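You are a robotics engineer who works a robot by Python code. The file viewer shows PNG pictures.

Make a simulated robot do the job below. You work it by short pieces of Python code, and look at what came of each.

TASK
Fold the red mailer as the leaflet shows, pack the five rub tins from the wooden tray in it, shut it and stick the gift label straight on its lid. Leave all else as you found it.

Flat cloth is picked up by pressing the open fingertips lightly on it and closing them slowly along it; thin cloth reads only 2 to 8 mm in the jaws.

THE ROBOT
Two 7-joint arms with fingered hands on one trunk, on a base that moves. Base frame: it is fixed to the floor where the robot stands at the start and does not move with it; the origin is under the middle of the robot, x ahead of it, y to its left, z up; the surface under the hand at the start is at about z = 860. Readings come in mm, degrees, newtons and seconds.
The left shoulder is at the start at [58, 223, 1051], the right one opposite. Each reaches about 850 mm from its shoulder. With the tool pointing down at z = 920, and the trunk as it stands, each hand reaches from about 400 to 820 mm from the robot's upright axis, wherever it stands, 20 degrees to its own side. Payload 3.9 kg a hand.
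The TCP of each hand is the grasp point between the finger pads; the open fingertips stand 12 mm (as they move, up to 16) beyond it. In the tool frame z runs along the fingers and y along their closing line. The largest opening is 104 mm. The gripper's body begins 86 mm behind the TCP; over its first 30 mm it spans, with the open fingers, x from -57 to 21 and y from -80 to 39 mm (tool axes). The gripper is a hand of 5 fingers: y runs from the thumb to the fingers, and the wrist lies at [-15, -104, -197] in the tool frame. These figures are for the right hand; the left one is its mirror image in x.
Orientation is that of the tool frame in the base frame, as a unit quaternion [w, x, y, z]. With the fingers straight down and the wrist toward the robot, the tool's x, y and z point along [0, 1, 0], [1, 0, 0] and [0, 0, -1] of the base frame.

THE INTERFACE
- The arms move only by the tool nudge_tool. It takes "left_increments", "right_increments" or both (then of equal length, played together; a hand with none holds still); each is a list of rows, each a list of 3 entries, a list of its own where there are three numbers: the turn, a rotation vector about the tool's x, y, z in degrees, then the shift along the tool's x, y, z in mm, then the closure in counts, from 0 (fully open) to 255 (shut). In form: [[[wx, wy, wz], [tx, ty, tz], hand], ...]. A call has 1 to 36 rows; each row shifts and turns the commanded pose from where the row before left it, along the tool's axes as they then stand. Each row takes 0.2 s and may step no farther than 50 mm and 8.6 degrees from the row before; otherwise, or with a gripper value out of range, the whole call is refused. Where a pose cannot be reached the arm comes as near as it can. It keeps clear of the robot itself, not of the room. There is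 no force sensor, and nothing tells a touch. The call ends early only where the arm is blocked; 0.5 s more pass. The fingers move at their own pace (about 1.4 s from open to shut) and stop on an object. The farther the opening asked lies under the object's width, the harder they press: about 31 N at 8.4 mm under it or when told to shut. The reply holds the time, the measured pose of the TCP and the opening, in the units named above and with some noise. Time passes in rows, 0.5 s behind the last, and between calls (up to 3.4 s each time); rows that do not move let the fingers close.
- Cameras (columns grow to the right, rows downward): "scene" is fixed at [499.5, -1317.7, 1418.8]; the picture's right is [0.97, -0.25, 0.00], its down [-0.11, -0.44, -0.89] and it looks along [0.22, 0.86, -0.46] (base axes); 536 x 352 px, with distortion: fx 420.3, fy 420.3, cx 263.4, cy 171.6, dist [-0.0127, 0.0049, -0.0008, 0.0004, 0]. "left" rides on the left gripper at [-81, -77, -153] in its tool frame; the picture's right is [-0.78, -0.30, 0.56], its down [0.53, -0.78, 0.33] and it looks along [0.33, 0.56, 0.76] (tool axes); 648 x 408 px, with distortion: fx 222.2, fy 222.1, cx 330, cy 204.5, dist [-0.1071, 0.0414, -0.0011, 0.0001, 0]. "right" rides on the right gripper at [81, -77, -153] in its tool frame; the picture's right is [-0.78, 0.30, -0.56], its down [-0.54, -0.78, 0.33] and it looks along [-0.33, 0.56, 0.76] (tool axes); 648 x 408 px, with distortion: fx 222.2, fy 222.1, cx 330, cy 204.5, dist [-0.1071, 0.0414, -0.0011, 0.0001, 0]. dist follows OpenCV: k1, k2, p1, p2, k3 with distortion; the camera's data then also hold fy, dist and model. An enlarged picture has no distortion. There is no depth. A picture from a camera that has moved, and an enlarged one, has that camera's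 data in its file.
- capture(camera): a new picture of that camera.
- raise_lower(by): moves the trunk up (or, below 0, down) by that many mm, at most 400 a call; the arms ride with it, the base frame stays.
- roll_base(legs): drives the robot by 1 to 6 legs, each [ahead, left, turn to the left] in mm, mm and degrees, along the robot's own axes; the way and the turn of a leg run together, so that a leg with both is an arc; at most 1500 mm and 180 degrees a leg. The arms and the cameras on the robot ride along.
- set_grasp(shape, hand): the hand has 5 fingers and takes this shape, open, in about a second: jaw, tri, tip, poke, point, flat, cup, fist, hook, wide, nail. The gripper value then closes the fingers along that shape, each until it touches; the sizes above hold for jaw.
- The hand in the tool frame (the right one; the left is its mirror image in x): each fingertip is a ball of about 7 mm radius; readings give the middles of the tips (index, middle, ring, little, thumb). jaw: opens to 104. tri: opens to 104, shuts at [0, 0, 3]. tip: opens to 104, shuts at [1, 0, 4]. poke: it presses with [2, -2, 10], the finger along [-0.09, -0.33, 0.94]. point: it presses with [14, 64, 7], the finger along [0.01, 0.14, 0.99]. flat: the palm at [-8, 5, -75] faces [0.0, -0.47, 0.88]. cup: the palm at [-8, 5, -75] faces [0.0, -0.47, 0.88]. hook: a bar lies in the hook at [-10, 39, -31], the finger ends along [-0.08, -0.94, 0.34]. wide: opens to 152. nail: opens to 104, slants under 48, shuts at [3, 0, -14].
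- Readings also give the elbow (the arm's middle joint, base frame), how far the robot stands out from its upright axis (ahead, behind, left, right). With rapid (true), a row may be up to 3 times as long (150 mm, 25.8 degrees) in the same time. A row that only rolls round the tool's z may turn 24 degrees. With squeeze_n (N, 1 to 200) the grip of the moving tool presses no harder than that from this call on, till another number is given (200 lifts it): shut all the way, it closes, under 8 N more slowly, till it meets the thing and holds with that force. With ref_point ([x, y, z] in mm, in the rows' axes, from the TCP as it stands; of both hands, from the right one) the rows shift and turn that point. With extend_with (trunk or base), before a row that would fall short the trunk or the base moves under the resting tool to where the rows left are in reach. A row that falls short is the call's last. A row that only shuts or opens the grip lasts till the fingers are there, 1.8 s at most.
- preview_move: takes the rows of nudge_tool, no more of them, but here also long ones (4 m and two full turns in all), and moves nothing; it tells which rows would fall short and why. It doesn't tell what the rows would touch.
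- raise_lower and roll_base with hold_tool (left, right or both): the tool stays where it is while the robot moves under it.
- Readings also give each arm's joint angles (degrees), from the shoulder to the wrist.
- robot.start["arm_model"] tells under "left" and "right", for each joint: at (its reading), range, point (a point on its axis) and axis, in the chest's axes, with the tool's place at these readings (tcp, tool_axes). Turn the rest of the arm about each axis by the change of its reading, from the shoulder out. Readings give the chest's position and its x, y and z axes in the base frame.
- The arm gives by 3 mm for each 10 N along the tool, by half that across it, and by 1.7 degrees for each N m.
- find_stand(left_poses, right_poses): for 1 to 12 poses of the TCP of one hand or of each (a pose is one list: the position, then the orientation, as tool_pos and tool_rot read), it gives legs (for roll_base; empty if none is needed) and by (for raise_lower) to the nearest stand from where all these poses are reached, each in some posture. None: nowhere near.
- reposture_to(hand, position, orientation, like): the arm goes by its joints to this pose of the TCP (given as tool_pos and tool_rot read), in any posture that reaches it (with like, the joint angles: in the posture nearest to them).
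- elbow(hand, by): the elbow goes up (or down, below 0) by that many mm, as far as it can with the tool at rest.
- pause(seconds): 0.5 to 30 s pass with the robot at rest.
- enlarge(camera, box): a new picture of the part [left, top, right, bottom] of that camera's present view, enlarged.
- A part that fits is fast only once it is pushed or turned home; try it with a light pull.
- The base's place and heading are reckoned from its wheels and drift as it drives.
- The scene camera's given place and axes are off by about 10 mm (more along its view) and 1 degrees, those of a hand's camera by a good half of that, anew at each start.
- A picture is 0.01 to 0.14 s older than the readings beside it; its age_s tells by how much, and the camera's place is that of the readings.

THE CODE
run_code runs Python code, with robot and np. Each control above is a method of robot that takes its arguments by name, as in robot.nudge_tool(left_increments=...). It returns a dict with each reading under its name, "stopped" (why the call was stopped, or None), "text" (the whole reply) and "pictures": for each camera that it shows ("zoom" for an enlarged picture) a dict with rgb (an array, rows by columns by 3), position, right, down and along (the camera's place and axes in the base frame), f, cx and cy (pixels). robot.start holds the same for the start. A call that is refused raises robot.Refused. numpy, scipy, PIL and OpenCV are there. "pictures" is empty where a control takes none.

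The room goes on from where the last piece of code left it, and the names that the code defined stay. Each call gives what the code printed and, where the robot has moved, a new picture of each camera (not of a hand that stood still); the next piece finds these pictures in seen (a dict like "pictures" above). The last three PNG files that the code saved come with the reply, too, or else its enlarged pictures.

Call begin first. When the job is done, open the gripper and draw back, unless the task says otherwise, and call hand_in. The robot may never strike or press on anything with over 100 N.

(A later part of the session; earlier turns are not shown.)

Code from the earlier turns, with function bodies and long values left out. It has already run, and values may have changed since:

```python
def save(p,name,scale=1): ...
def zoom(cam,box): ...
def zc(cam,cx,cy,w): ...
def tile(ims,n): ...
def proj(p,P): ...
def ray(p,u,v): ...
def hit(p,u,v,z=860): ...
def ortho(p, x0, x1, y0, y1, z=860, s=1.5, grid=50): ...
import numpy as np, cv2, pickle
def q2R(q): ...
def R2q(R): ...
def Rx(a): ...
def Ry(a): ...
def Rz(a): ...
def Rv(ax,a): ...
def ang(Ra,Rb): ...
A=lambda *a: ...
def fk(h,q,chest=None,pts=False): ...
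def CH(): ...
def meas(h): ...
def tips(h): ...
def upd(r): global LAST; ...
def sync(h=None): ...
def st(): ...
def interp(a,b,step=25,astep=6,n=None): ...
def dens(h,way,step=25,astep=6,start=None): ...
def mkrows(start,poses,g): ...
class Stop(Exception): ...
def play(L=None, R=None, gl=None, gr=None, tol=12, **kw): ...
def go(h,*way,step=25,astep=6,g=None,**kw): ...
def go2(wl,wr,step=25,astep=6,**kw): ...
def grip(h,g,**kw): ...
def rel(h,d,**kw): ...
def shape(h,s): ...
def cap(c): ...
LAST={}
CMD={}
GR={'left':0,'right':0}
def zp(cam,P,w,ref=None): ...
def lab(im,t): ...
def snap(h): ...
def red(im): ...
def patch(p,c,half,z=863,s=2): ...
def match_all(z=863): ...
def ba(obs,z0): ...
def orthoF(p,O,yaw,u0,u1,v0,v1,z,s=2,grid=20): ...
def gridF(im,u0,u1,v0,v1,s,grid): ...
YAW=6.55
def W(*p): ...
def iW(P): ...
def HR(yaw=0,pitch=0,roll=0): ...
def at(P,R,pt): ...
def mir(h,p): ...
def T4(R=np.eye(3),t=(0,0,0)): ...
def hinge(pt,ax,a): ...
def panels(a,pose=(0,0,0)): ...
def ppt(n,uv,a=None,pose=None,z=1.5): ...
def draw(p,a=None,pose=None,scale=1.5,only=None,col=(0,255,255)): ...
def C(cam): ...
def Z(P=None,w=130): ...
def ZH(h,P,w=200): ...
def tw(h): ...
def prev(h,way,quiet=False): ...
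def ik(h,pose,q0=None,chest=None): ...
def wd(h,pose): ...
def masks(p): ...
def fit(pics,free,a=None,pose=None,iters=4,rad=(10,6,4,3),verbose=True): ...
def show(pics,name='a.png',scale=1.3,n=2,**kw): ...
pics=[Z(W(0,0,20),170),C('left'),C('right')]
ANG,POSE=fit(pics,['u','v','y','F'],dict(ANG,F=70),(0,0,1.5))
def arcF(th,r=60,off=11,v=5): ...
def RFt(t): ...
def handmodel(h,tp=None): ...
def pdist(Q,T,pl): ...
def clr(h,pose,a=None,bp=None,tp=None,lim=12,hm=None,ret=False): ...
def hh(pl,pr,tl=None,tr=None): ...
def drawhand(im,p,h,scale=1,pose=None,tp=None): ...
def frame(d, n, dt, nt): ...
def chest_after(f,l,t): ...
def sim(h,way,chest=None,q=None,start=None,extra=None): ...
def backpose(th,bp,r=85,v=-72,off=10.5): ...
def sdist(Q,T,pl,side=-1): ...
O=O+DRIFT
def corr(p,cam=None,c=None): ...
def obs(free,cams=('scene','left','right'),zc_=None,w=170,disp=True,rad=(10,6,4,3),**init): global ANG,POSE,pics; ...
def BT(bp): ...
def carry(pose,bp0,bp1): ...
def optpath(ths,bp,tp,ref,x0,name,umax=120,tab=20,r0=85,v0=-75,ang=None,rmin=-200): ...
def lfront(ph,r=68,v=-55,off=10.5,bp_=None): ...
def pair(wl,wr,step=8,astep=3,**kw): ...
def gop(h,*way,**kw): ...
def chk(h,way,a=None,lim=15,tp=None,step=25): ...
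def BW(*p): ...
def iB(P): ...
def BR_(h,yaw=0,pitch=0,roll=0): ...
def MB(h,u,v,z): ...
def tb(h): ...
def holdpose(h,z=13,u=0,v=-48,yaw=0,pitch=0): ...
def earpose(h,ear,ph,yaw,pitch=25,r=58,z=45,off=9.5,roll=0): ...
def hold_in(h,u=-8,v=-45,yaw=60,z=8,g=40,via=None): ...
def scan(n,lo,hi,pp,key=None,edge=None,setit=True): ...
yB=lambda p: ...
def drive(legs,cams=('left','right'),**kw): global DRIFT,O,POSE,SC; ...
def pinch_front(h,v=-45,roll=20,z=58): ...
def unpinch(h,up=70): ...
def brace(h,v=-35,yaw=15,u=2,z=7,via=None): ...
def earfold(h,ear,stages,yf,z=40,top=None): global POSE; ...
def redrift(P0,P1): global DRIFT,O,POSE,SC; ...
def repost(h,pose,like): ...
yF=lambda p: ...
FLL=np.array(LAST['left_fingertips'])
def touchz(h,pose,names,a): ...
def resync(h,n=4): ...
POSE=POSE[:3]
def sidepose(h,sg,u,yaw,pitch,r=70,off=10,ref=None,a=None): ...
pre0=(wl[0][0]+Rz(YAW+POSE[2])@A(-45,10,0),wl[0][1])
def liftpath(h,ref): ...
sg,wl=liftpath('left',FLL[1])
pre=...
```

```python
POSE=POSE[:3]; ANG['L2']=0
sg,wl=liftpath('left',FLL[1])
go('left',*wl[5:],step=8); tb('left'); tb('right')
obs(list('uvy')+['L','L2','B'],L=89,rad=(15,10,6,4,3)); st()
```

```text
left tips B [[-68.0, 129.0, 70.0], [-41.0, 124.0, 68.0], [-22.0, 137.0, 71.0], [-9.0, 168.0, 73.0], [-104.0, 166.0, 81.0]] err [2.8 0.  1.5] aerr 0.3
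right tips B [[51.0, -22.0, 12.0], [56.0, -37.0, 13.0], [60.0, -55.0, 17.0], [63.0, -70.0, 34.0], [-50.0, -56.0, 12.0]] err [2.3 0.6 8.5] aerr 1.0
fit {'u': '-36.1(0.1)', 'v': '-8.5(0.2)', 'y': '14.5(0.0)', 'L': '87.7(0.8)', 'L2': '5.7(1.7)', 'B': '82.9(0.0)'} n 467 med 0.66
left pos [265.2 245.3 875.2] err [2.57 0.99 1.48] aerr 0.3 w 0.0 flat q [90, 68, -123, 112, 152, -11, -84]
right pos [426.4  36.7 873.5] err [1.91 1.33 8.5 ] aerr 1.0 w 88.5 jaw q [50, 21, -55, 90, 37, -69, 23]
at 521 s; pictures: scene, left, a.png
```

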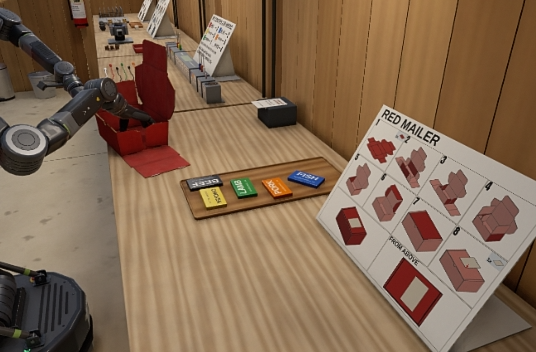

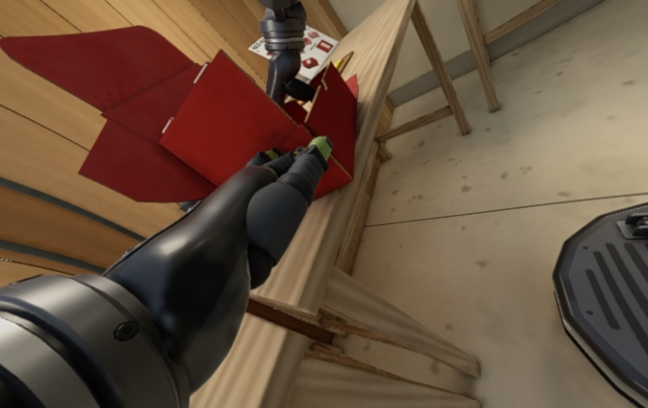

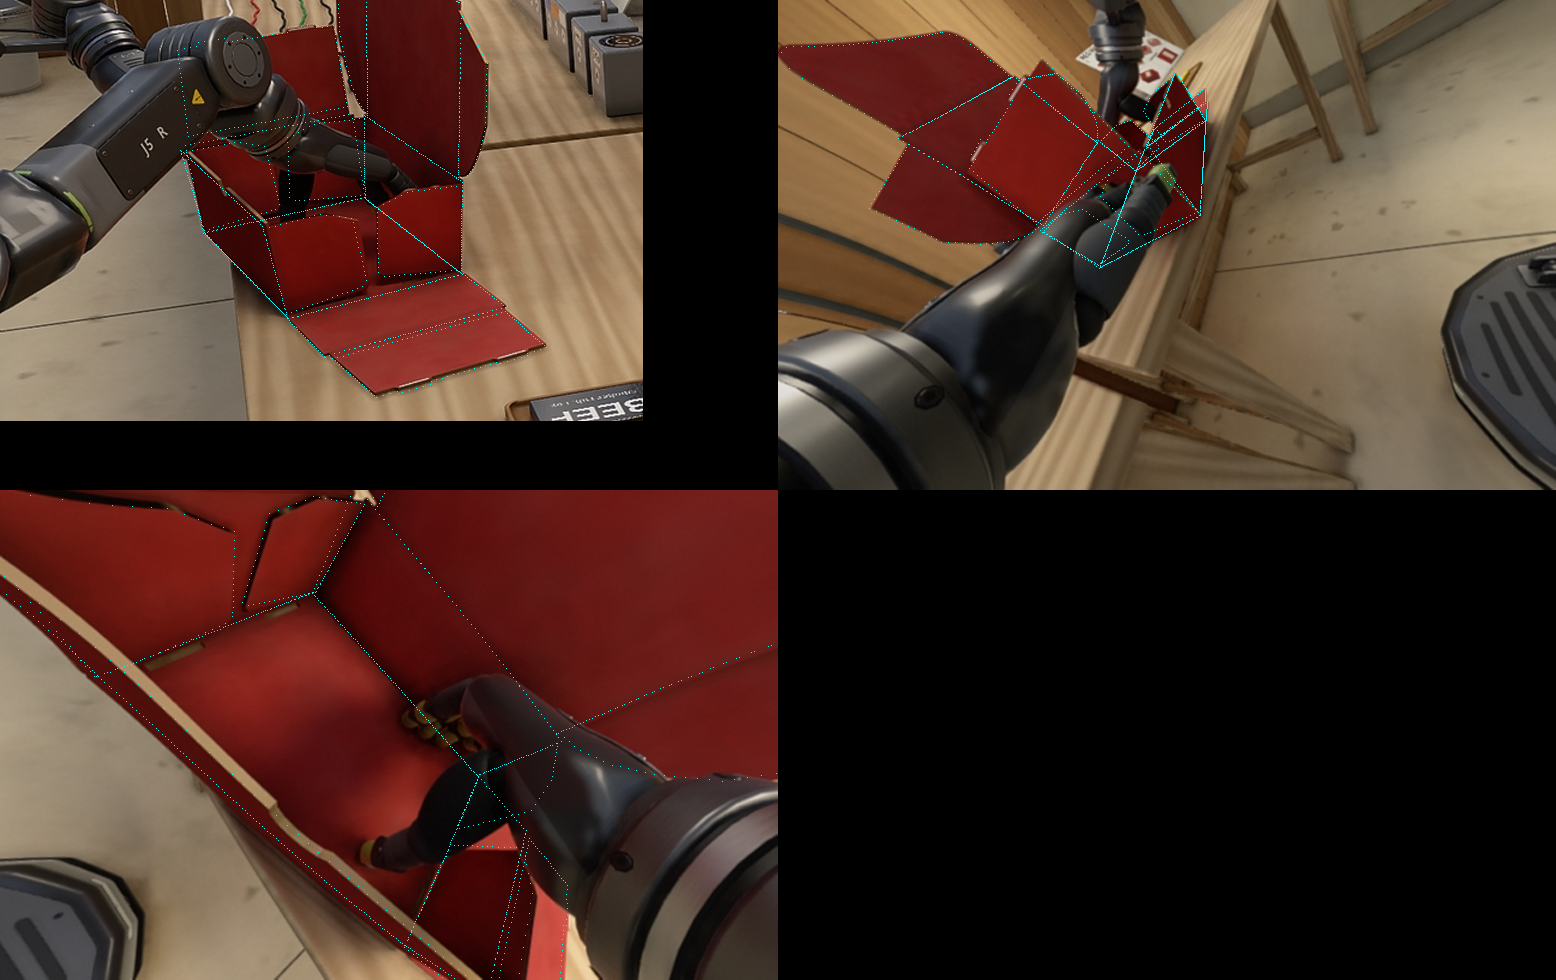

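```python
upd(robot.pause(seconds=20)); POSE=POSE[:3]
GS=[0,40,70,130,200,255]
JT=np.array([[[5.7,58.3,2.8],[-11.2,59,4.2],[-27.3,59.5,-0.2],[-42.7,56,-18.5],[-0.3,-59.5,1.5]],
 [[5.8,50.5,4.2],[-11.5,51,4.4],[-27.2,51.7,0.1],[-42.5,50,-15],[-0.4,-50.5,3]],
 [[6.1,44.2,3.9],[-11.5,45.2,3.8],[-26.9,45.4,-0.1],[-41.9,43.1,-12.6],[-0.3,-44.6,3]],
 [[6,33,4],[-11,33,4],[-27,33.5,0],[-42,34,-11.5],[-0.3,-33,3]],
 [[6,18.5,4],[-11,18.5,4],[-27,19,0],[-42,20,-11.5],[-0.3,-19,3]],
 [[6,7,4],[-11,7,4],[-27,8,0],[-42,10,-12],[0,-8,3]]])
def jt(g): return np.array([[np.interp(g,GS,JT[:,i,k]) for k in range(3)] for i in range(5)])
def span2g(sp): return float(np.interp(-sp,-(JT[:,1,1]-JT[:,4,1]),GS))
def rollpose(h,sg,ps,u=-6,tgap=122.5,dq=0):
    n='L' if h=='left' else 'R'; t=1 if h=='left' else -1
    a=dict(ANG,**{n:sg,n+'2':ps/2,n+'3':ps/2})
    rc=np.interp(ps,[0,110,150,180],[62,62,55,52])
    Cc=iB(ppt(n+'3',(0,t*(205+rc)),a,z=1.5-9.5)); Cs=A(abs(Cc[1])+dq,Cc[2])
    zt=np.interp(ps,[60,120,150,180],[50,46,39,34]); T=A(tgap,zt)
    sp=np.linalg.norm(Cs-T); pt=np.degrees(np.arctan2(Cs[1]-T[1],T[0]-Cs[0]))
    if ps<60: sp,pt=102,52
    g=span2g(sp); ref=jt(g)[1]*A(0,1,1)
    return at(BW(u,t*Cs[0],Cs[1]),BR_(h,90,pt),ref),int(round(g)),a,pt
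seq=[(48,0),(58,0),(70,10),(80,20),(90,30),(90,45),(90,60),(90,75),(90,90),(90,105),(90,120),(90,135),(90,150),(90,165),(90,180)]
RP=[rollpose('left',*s) for s in seq]
sim('left',[r[0] for r in RP],extra=lambda k,w:(seq[k],RP[k][1],round(RP[k][3]),clr('left',w,RP[k][2],tp=jt(RP[k][1]),lim=10),hh(w,meas('right'),tl=jt(RP[k][1]))))
for k in (8,10): 
    T,pl=panels(RP[k][2],POSE)['L3']; print(clr('right',meas('right'),RP[k][2],lim=40))
```

```text
[  36   59  -50   74  164  -67 -107] e 0.0 wd 527 elb [-435  482  203] ((48, 0), 39, 52, 'L3:-9(middle2)', (209, 'index3', 'camera'))
[  38   59  -51   78  163  -63 -105] e 0.0 wd 515 elb [-431  482  206] ((58, 0), 39, 52, 'L3:-8(middle2)', (187, 'index3', 'camera'))
[  41   57  -52   83  161  -57 -101] e 0.0 wd 499 elb [-420  477  206] ((70, 10), 39, 52, 'L3:-0(middle3)', (150, 'index3', 'camera'))
[ 44  54 -54  85 159 -52 -98] e 0.0 wd 492 elb [-404  466  201] ((80, 20), 39, 52, 'L3:0(middle3)', (120, 'index3', 'camera'))
[ 45  50 -56  85 157 -48 -97] e 0.0 wd 491 elb [-387  450  192] ((90, 30), 39, 52, 'L3:0(middle3)', (96, 'index3', 'camera'))
[ 45  48 -56  84 156 -47 -97] e 0.0 wd 495 elb [-380  441  185] ((90, 45), 39, 52, 'L3:-0(middle3)', (90, 'index3', 'camera'))
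[ 45  45 -56  82 156 -46 -99] e 0.0 wd 501 elb [-376  430  176] ((90, 60), 37, 53, 'L3:-0(middle3) L:0(thumb3) FL:4(thumb3) BL:8(thumb3)', (80, 'middle3', 'palm'))
[ 52  47 -64  85 148 -41 -89] e 0.0 wd 491 elb [-362  437  201] ((90, 75), 47, 43, 'L3:-0(index3) L:-0(thumb3) FL:4(thumb3) BL:8(thumb3)', (66, 'middle3', 'palm'))
[ 60  48 -73  87 139 -38 -78] e 0.0 wd 484 elb [-346  438  228] ((90, 90), 61, 34, 'L3:-1(index3) L:-0(thumb3) FL:4(thumb3) BL:7(thumb3)', (57, 'middle3', 'palm'))
[ 69  47 -82  88 129 -37 -66] e 0.0 wd 480 elb [-328  433  255] ((90, 105), 79, 25, 'L:-1(thumb3) L3:-1(index3) FL:3(thumb3) BL:7(thumb3)', (47, 'middle2', 'palm'))
[ 76  45 -90  89 121 -38 -54] e 0.0 wd 479 elb [-312  425  279] ((90, 120), 104, 16, 'L:-1(thumb3) L3:-0(index3) FL:3(thumb3) BL:7(thumb3)', (45, 'middle2', 'palm'))
[ 80  43 -94  88 116 -39 -48] e 0.0 wd 480 elb [-302  417  293] ((90, 135), 131, 11, 'L:-1(thumb3) L3:0(index3) FL:3(thumb3) BL:7(thumb3)', (49, 'middle1', 'palm'))
[ 82  42 -97  88 113 -41 -44] e 0.0 wd 482 elb [-296  412  301] ((90, 150), 161, 6, 'L:-1(thumb3) L3:0(index3) FL:3(thumb3) BL:6(thumb3)', (53, 'middle1', 'palm'))
[  85   40 -100   87  110  -43  -40] e 0.0 wd 483 elb [-289  404  311] ((90, 165), 193, 1, 'L:-1(thumb3) L3:-0(index3) FL:3(thumb3) BL:6(thumb3)', (61, 'middle1', 'palm'))
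[  86   40 -101   87  108  -45  -38] e 0.0 wd 483 elb [-287  403  315] ((90, 180), 226, -1, 'L:-1(thumb3) L3:-0(index3) FL:3(thumb3) BL:6(thumb3)', (72, 'middle1', 'palm'))
floor:0(thumb3) B:3(middle2) table:3(thumb3) BR:10(palm) F:10(thumb2) FR:24(palm) lid:25(ring1) L3:39(palm) DR:39(little1)
floor:0(thumb3) B:3(middle2) table:3(thumb3) BR:10(palm) F:10(thumb2) FR:24(palm) lid:25(ring1) DR:39(little1)
at 543 s; pictures: scene
```

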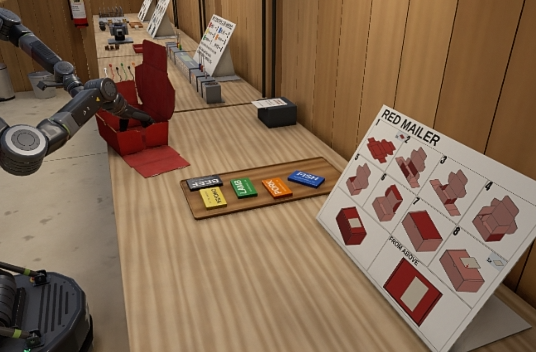

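```python
ANG['L2']=0
go('left',wl[7],wl[6],wl[5],step=10)
obs(list('uvy')+['L'],L=57,rad=(15,10,6,4,3),disp=False); POSE=POSE[:3]
w=[(wl[5][0]+Rz(YAW+POSE[2])@A(0,60,5),wl[5][1]),at(BW(-15,300,70),BR_('left',85,30),FLL[1])]
chk('left',w,lim=20); gop('left',*w,step=15)
def rollpose(h,sg,ps,u=-6,tgap=122.5,dq=0):
    n='L' if h=='left' else 'R'; t=1 if h=='left' else -1
    a=dict(ANG,**{n:sg,n+'2':ps/2,n+'3':ps/2})
    rc=np.interp(ps,[0,20,110,150,180],[68,62,62,55,52])
    Cc=iB(ppt(n+'3',(0,t*(205+rc)),a,z=1.5-9.5)); Cs=A(abs(Cc[1])+dq,Cc[2])
    zt=np.interp(ps,[60,120,150,180],[50,46,39,34]); T=A(tgap,zt)
    sp=np.linalg.norm(Cs-T); pt=np.degrees(np.arctan2(Cs[1]-T[1],T[0]-Cs[0]))
    if ps<60: sp,pt=102,np.interp(sg,[60,85],[59,52])
    g=span2g(sp); ref=jt(g)[1]*A(0,1,1)
    return at(BW(u,t*Cs[0],Cs[1]),BR_(h,90,pt),ref),int(round(g)),a,pt
s0=rollpose('left',ANG['L'],0,dq=45)
print(clr('left',CMD['left'],tp=jt(0),lim=40)); print(clr('left',s0[0],tp=FLL,lim=40),'|',clr('left',s0[0],tp=jt(0),lim=40), np.round(iB(s0[0][0])),np.round(iB(CMD['left'][0])))
show(pics,scale=1.2)
```

```text
fit {'u': '-36.3(0.1)', 'v': '-9.0(0.2)', 'y': '14.6(0.0)', 'L': '66.8(0.2)'} n 510 med 0.81
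left min clearances {}
table:22(middle3)
 | L3:36(middle3) [ -6. 261. 104.] [-34. 382.   1.]
at 552 s; pictures: scene, left, a.png
```

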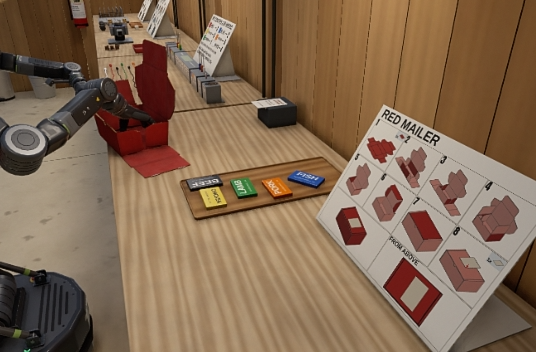

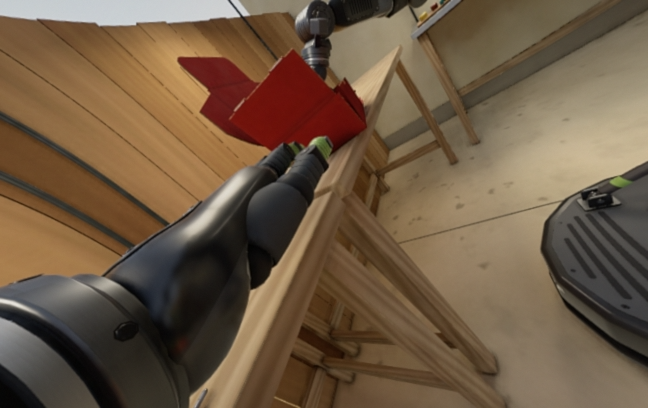

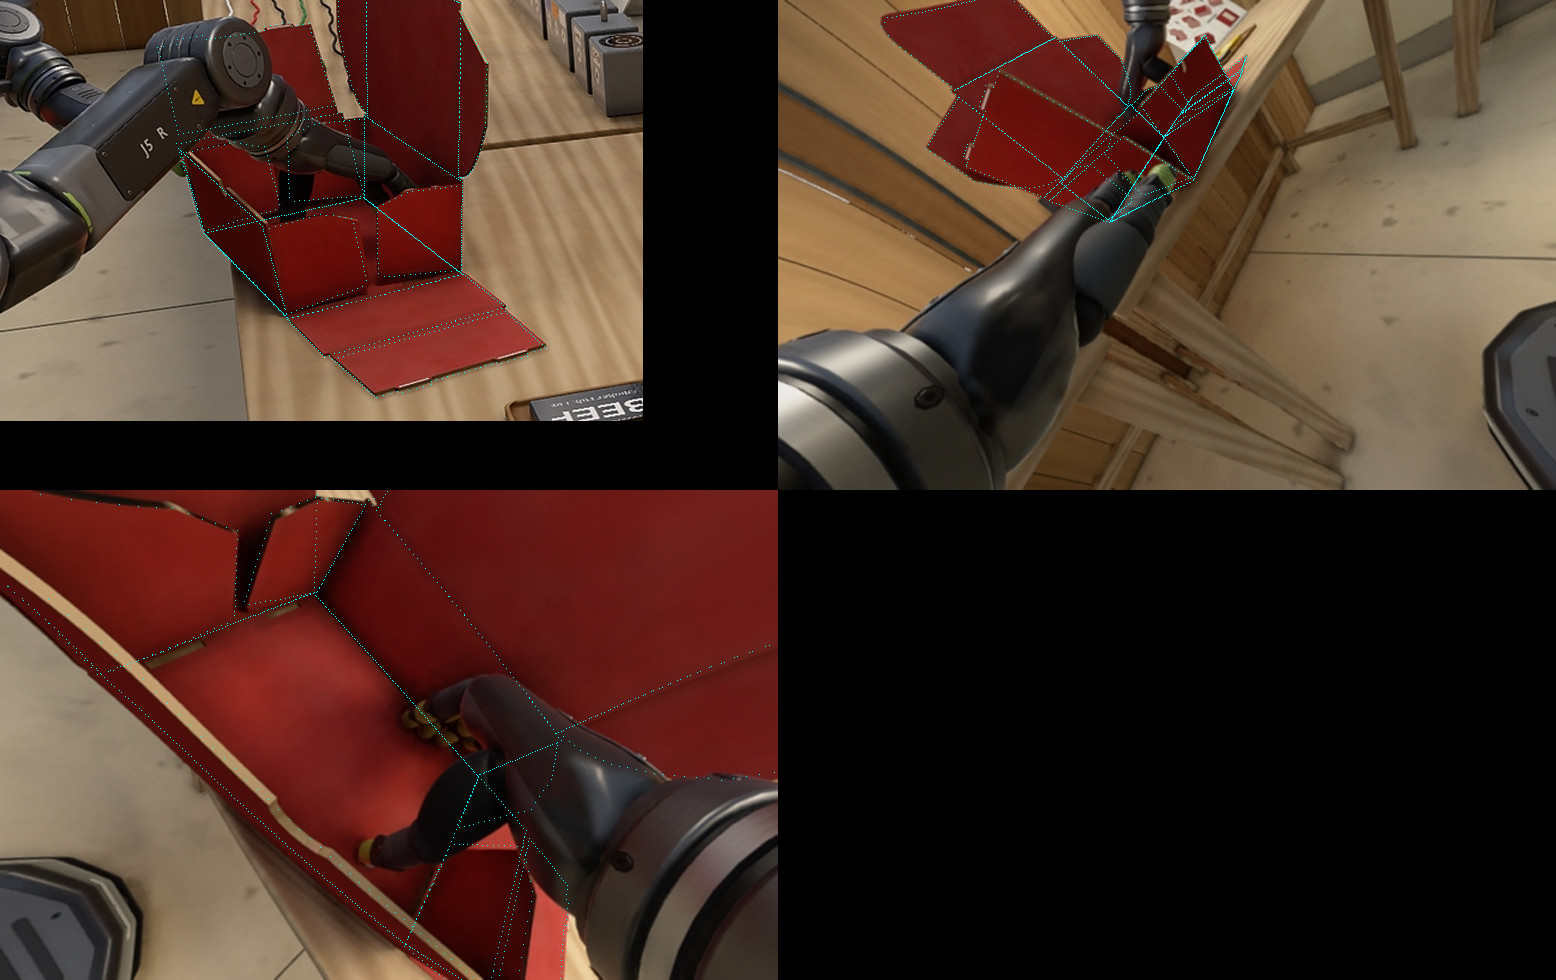

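```python
w=[(BW(-15,340,90),BR_('left',88,45)),s0[0]]
chk('left',w,lim=30); gop('left',*w,step=20)
shape('left','jaw'); grip('left',39); play(L=[CMD['left']]*3); resync('left',1); print(LAST['left_fingertips'])
def rollrun(h,seq,step=5,astep=2.5,**kw):
    P=[];G=[];cur=CMD[h];g0=GR[h]
    for s in seq:
        pose,g,a,pt=rollpose(h,*s,**kw); n=max(len(interp(cur,pose,step,astep)),int(np.ceil(abs(g-g0)/7)))
        P+=interp(cur,pose,n=n); G+=[int(round(g0+(g-g0)*(k+1)/n)) for k in range(n)]; cur=pose; g0=g
    return play(L=P,gl=G) if h=='left' else play(R=P,gr=G)
obs(list('uvy')+['L'],disp=False); POSE=POSE[:3]
go('left',rollpose('left',ANG['L'],0,dq=6)[0],step=12)
rollrun('left',[(70,3),(78,14),(84,22),(90,30),(90,45),(90,60)]); tb('left'); tb('right')
ANG.update(L=90,L2=30,L3=30)
obs(list('uvy')+['L3'],rad=(10,6,4,3)); POSE=POSE[:3]
```

```text
left min clearances {}
left resync [ 0.38  0.19 -1.23] 0.28 [0. 0. 0.]
[[-5.8, 50.4, 3.4], [10.8, 51.4, 3.4], [26.4, 52.3, 0.5], [43.7, 50.9, -15.3], [0.5, -51.7, 3.5]]
fit {'u': '-36.2(0.1)', 'v': '-10.7(0.2)', 'y': '14.6(0.0)', 'L': '66.5(0.3)'} n 540 med 0.85
left tips B [[-11.0, 63.0, 133.0], [6.0, 63.0, 134.0], [21.0, 65.0, 136.0], [38.0, 78.0, 145.0], [-5.0, 127.0, 50.0]] err [0.8 2.  1.4] aerr 0.3
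right tips B [[52.0, -20.0, 13.0], [57.0, -36.0, 13.0], [61.0, -53.0, 18.0], [64.0, -68.0, 34.0], [-50.0, -54.0, 13.0]] err [2.9 0.5 9.1] aerr 1.1
fit {'u': '-36.2(0.1)', 'v': '-8.5(0.2)', 'y': '14.5(0.0)', 'L3': '27.8(0.2)'} n 415 med 0.65
at 570 s; pictures: scene, left, a.png
```

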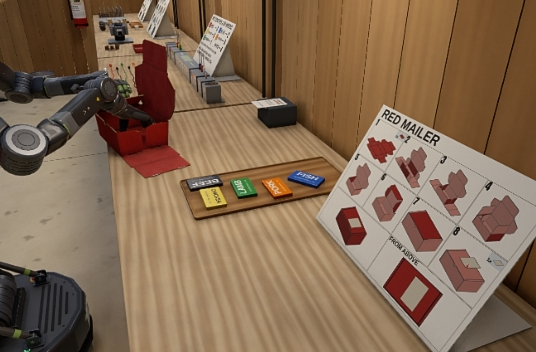

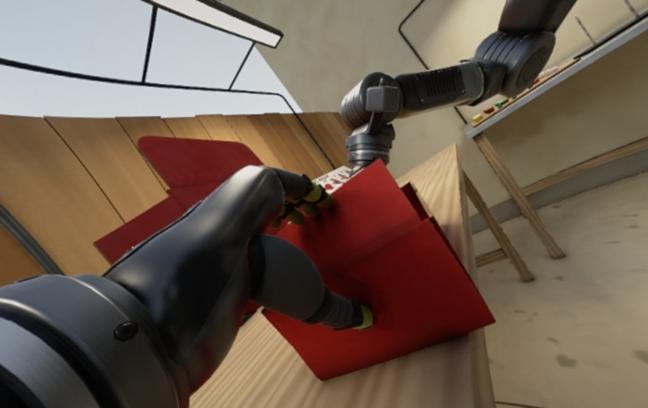

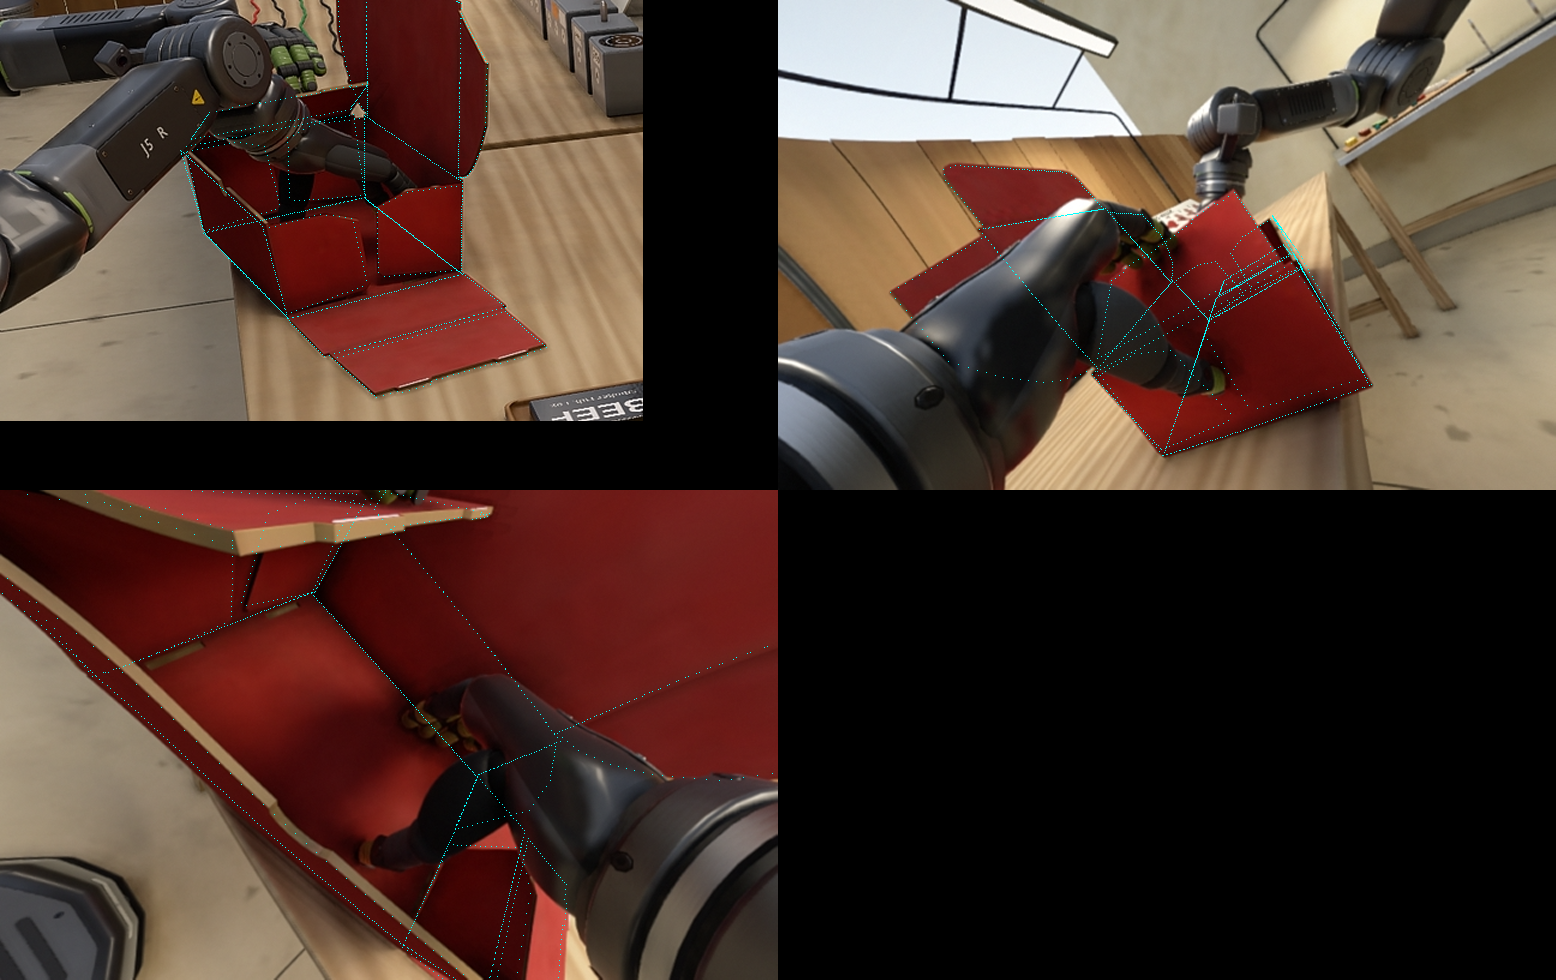

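```python
POSE=(-36.2,-9.6,14.5)
rollrun('left',[(90,75),(90,90),(90,105),(90,120),(90,135)]); tb('left'); tb('right'); print(LAST['left_gripper_width'],GR)
ANG.update(L=90,L2=67,L3=67)
obs(['u','y','L3','L'],rad=(10,6,4,3)); POSE=POSE[:3]
```

```text
left tips B [[-12.0, 62.0, 57.0], [6.0, 62.0, 57.0], [21.0, 64.0, 60.0], [35.0, 69.0, 72.0], [-6.0, 123.0, 47.0]] err [-0.7  1.3  3.1] aerr 0.4
right tips B [[52.0, -21.0, 13.0], [56.0, -37.0, 14.0], [61.0, -54.0, 18.0], [64.0, -69.0, 35.0], [-50.0, -55.0, 13.0]] err [3.  0.5 9.5] aerr 1.5
46.1 {'left': 131, 'right': 22}
fit {'u': '-36.6(0.2)', 'y': '14.5(0.1)', 'L3': '124.2(0.9)', 'L': '88.8(0.3)'} n 333 med 1.29
at 576 s; pictures: scene, left, a.png
```

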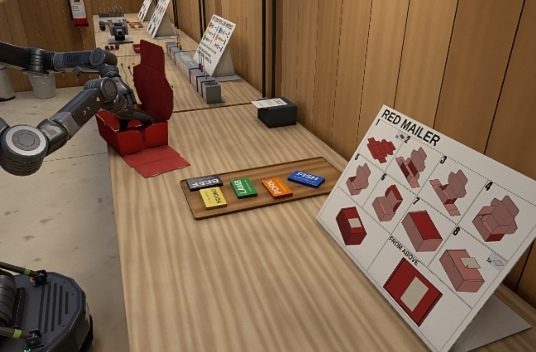

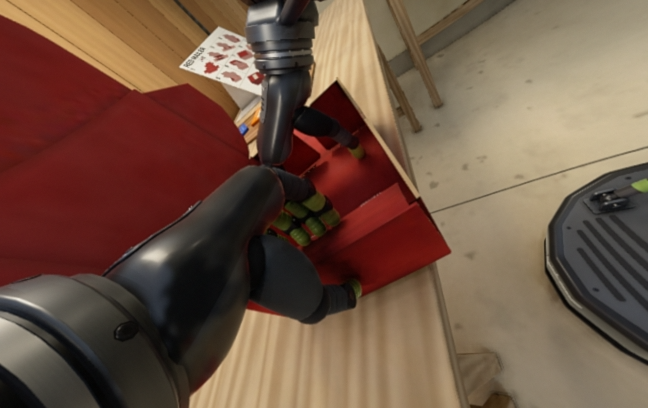

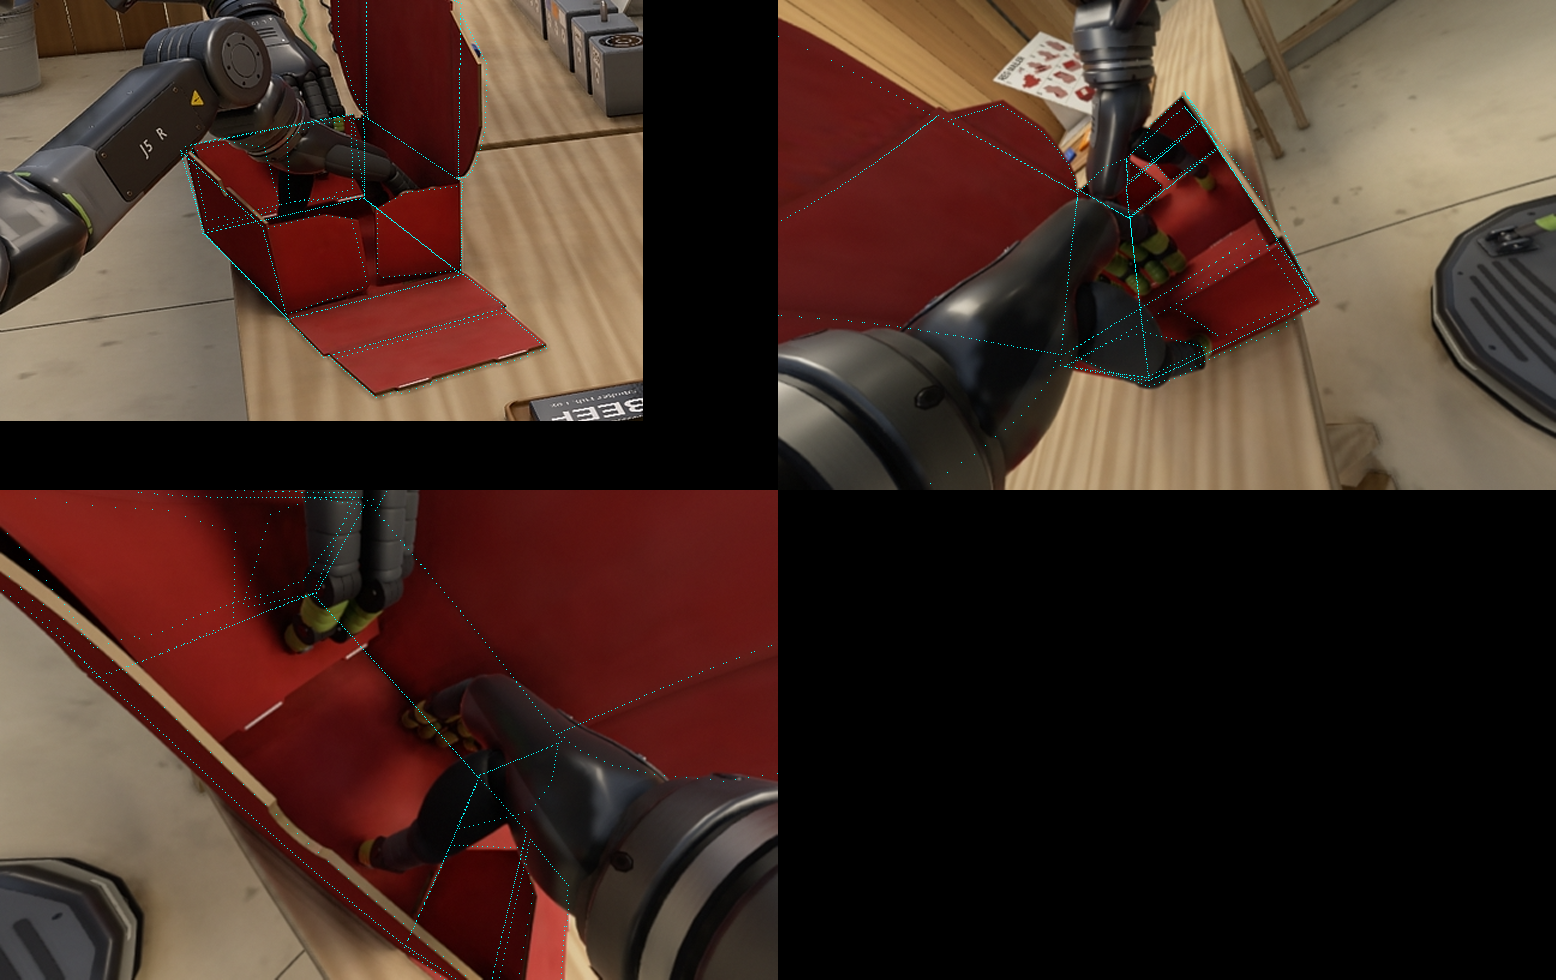

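```python
import inspect
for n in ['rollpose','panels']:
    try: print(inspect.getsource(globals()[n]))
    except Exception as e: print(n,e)
ANG.update(L=90,L2=67,L3=67,DL=0,lid=0); POSE=(-36.2,-9.6,14.5)
pics=[Z(W(POSE[0],POSE[1],40),170),C('left'),C('right'),C('scene')]
save(tile([p['rgb'] for p in pics],2),'a.png',1.2)
st()
```

```text
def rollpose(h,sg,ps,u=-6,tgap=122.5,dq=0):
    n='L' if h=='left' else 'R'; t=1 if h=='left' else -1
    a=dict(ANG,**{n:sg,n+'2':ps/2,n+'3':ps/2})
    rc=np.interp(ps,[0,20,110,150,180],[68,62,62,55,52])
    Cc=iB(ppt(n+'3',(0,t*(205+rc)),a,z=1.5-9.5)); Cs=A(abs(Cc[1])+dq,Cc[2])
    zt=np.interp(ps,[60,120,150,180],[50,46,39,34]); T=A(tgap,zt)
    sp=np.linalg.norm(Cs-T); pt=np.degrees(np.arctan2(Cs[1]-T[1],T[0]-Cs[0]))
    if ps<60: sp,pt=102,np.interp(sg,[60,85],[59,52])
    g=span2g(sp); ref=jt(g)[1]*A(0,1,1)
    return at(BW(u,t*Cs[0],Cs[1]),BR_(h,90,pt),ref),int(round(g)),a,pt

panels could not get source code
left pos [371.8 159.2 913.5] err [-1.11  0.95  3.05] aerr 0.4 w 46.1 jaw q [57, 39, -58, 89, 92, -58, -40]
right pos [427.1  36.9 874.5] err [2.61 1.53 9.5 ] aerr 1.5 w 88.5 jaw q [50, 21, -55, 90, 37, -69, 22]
at 579 s; pictures: a.png
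```

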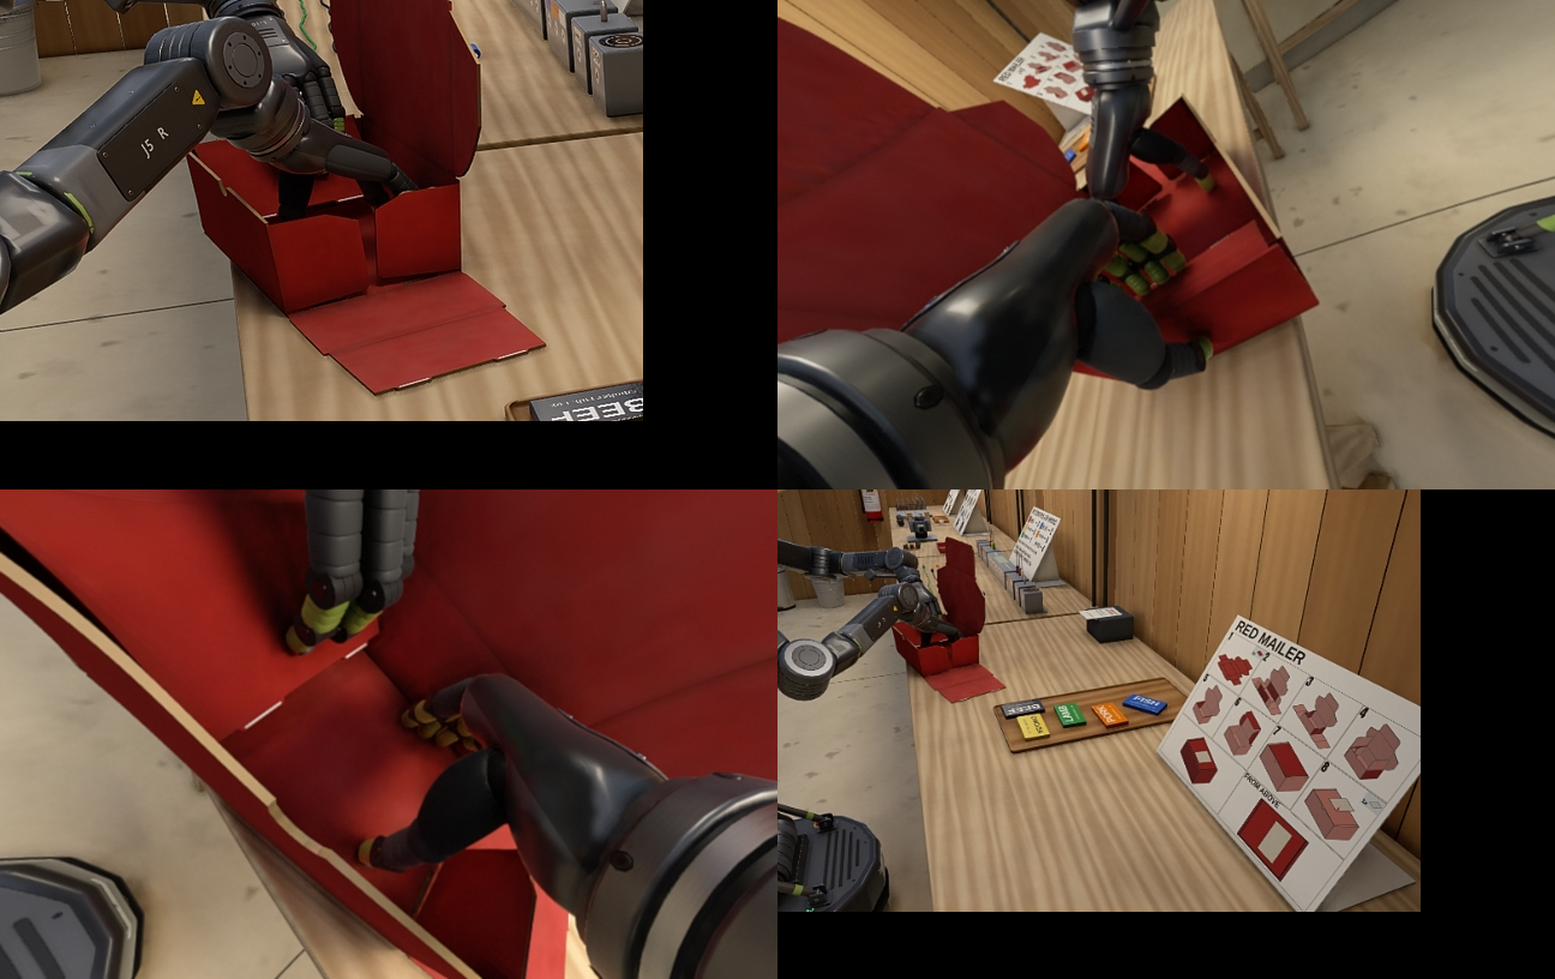

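```python
rollrun('left',[(90,150),(90,165)]); tb('left'); print(GR)
pics=[Z(W(POSE[0],POSE[1],40),170),C('left'),C('right'),ZH('right',BW(0,107,5),200)]
save(tile([p['rgb'] for p in pics],2),'a.png',1.2)
```

```text
left tips B [[-11.0, 87.0, 42.0], [6.0, 87.0, 41.0], [23.0, 84.0, 46.0], [39.0, 88.0, 56.0], [-5.0, 120.0, 42.0]] err [1.4 1.3 3.2] aerr 0.8
{'left': 193, 'right': 22}
at 583 s; pictures: scene, left, a.png
```

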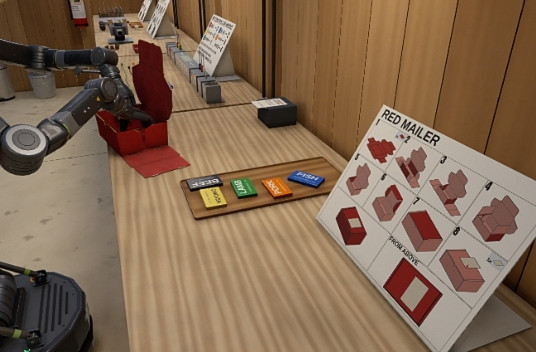

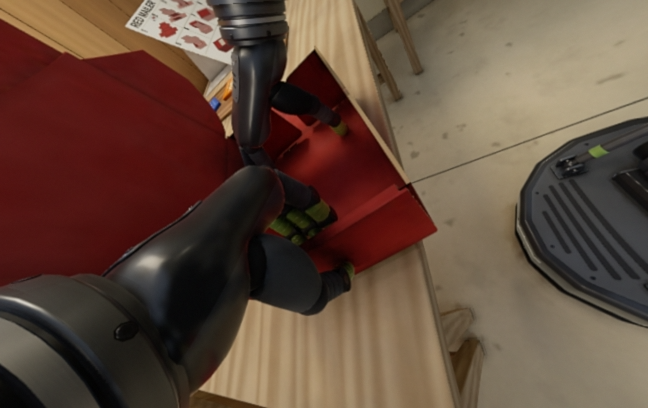

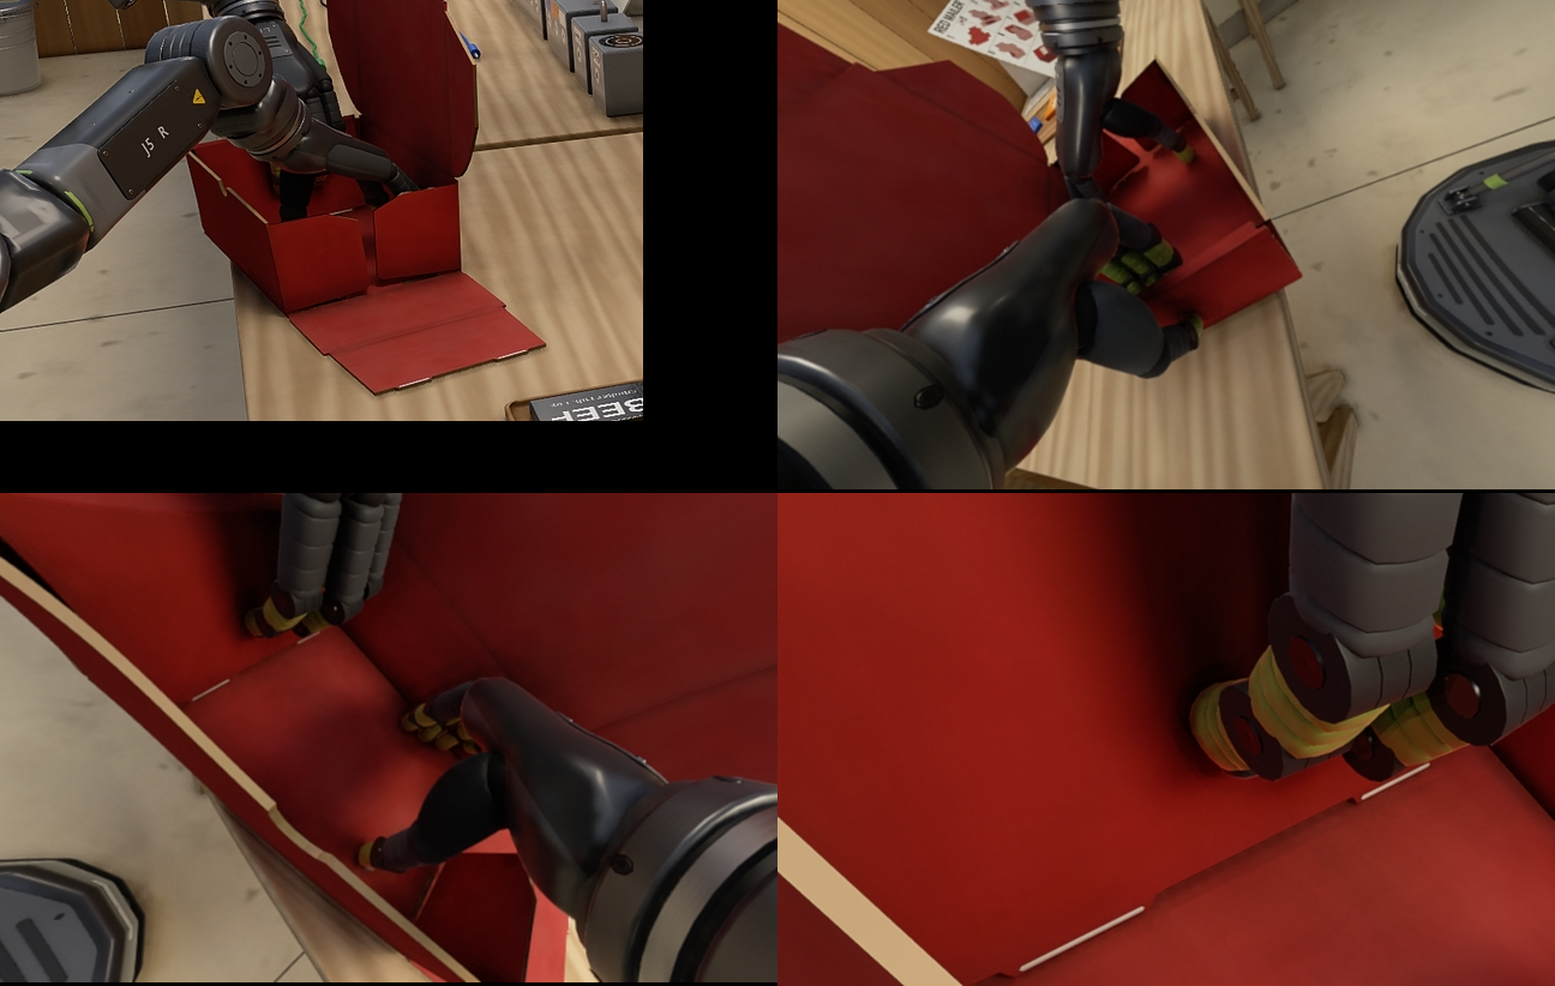

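```python
rollrun('left',[(90,173)],step=3) if 'step' in inspect.signature(rollrun).parameters else rollrun('left',[(90,173)])
tb('left'); print(GR); p1=ZH('right',BW(0,107,5),200)
rollrun('left',[(90,180)]); tb('left'); print(GR,LAST.get('left opening', None))
pics=[p1,C('left'),C('right'),ZH('right',BW(0,107,5),200)]
save(tile([p['rgb'] for p in pics],2),'a.png',1.2); st()
```

```text
left tips B [[-11.0, 88.0, 40.0], [5.0, 88.0, 40.0], [22.0, 87.0, 43.0], [38.0, 88.0, 56.0], [-5.0, 121.0, 41.0]] err [ 1.  -1.   4.2] aerr 0.6
{'left': 210, 'right': 22}
left tips B [[-10.0, 90.0, 43.0], [6.0, 90.0, 43.0], [24.0, 91.0, 46.0], [39.0, 91.0, 57.0], [-4.0, 119.0, 43.0]] err [ 1.6 -3.2  7.6] aerr 1.1
{'left': 226, 'right': 22} None
left pos [369.3 172.2 903.3] err [ 2.68 -2.39  7.56] aerr 1.1 w 17.8 jaw q [61, 37, -63, 88, 86, -65, -35]
right pos [427.2  36.7 873.5] err [2.71 1.33 8.5 ] aerr 1.2 w 89.8 jaw q [50, 21, -55, 90, 37, -69, 22]
at 586 s; pictures: scene, left, a.png
```

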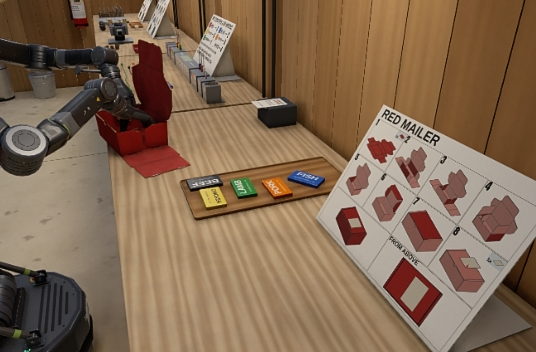

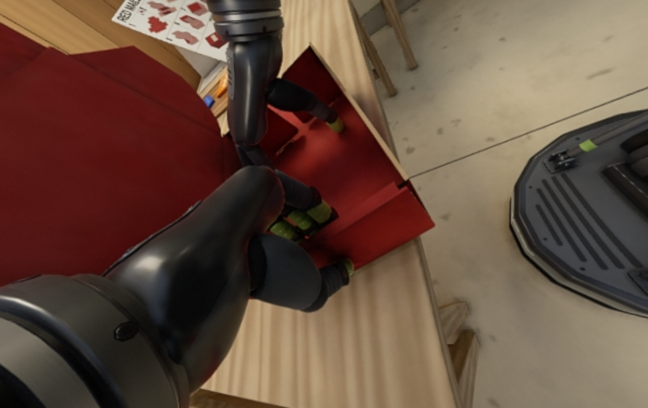

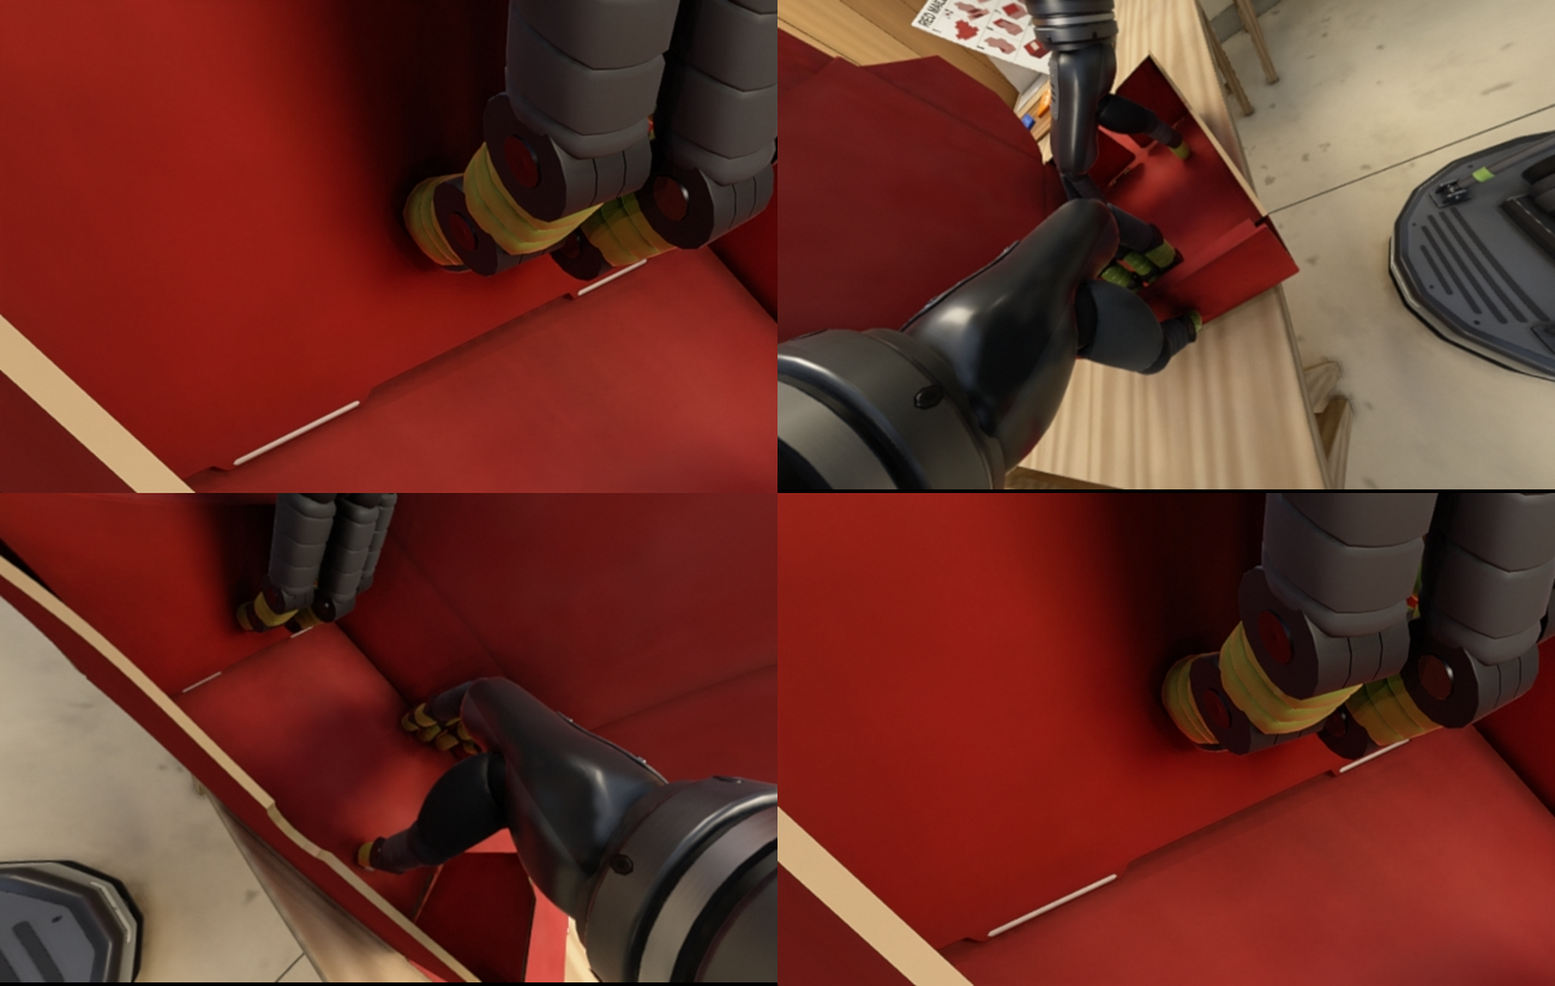

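```python
p=pics[3]
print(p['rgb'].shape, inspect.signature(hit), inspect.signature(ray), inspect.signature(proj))
# tile coordinates -> picture coords
def tp(x,y,ox,oy,s=1.2): return ((x/s-ox),(y/s-oy))
h_,w_=410,648
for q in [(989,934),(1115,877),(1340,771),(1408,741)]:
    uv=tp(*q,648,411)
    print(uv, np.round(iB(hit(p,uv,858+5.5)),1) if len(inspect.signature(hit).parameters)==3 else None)
im=draw(p,dict(ANG,L2=90,L3=90),scale=1.5)
save(im,'a.png')
print(O)
```

```text
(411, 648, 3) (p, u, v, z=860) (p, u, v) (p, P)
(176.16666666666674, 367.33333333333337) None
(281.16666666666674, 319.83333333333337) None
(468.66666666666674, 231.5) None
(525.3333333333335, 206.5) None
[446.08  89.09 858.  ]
at 586 s; pictures: a.png
```

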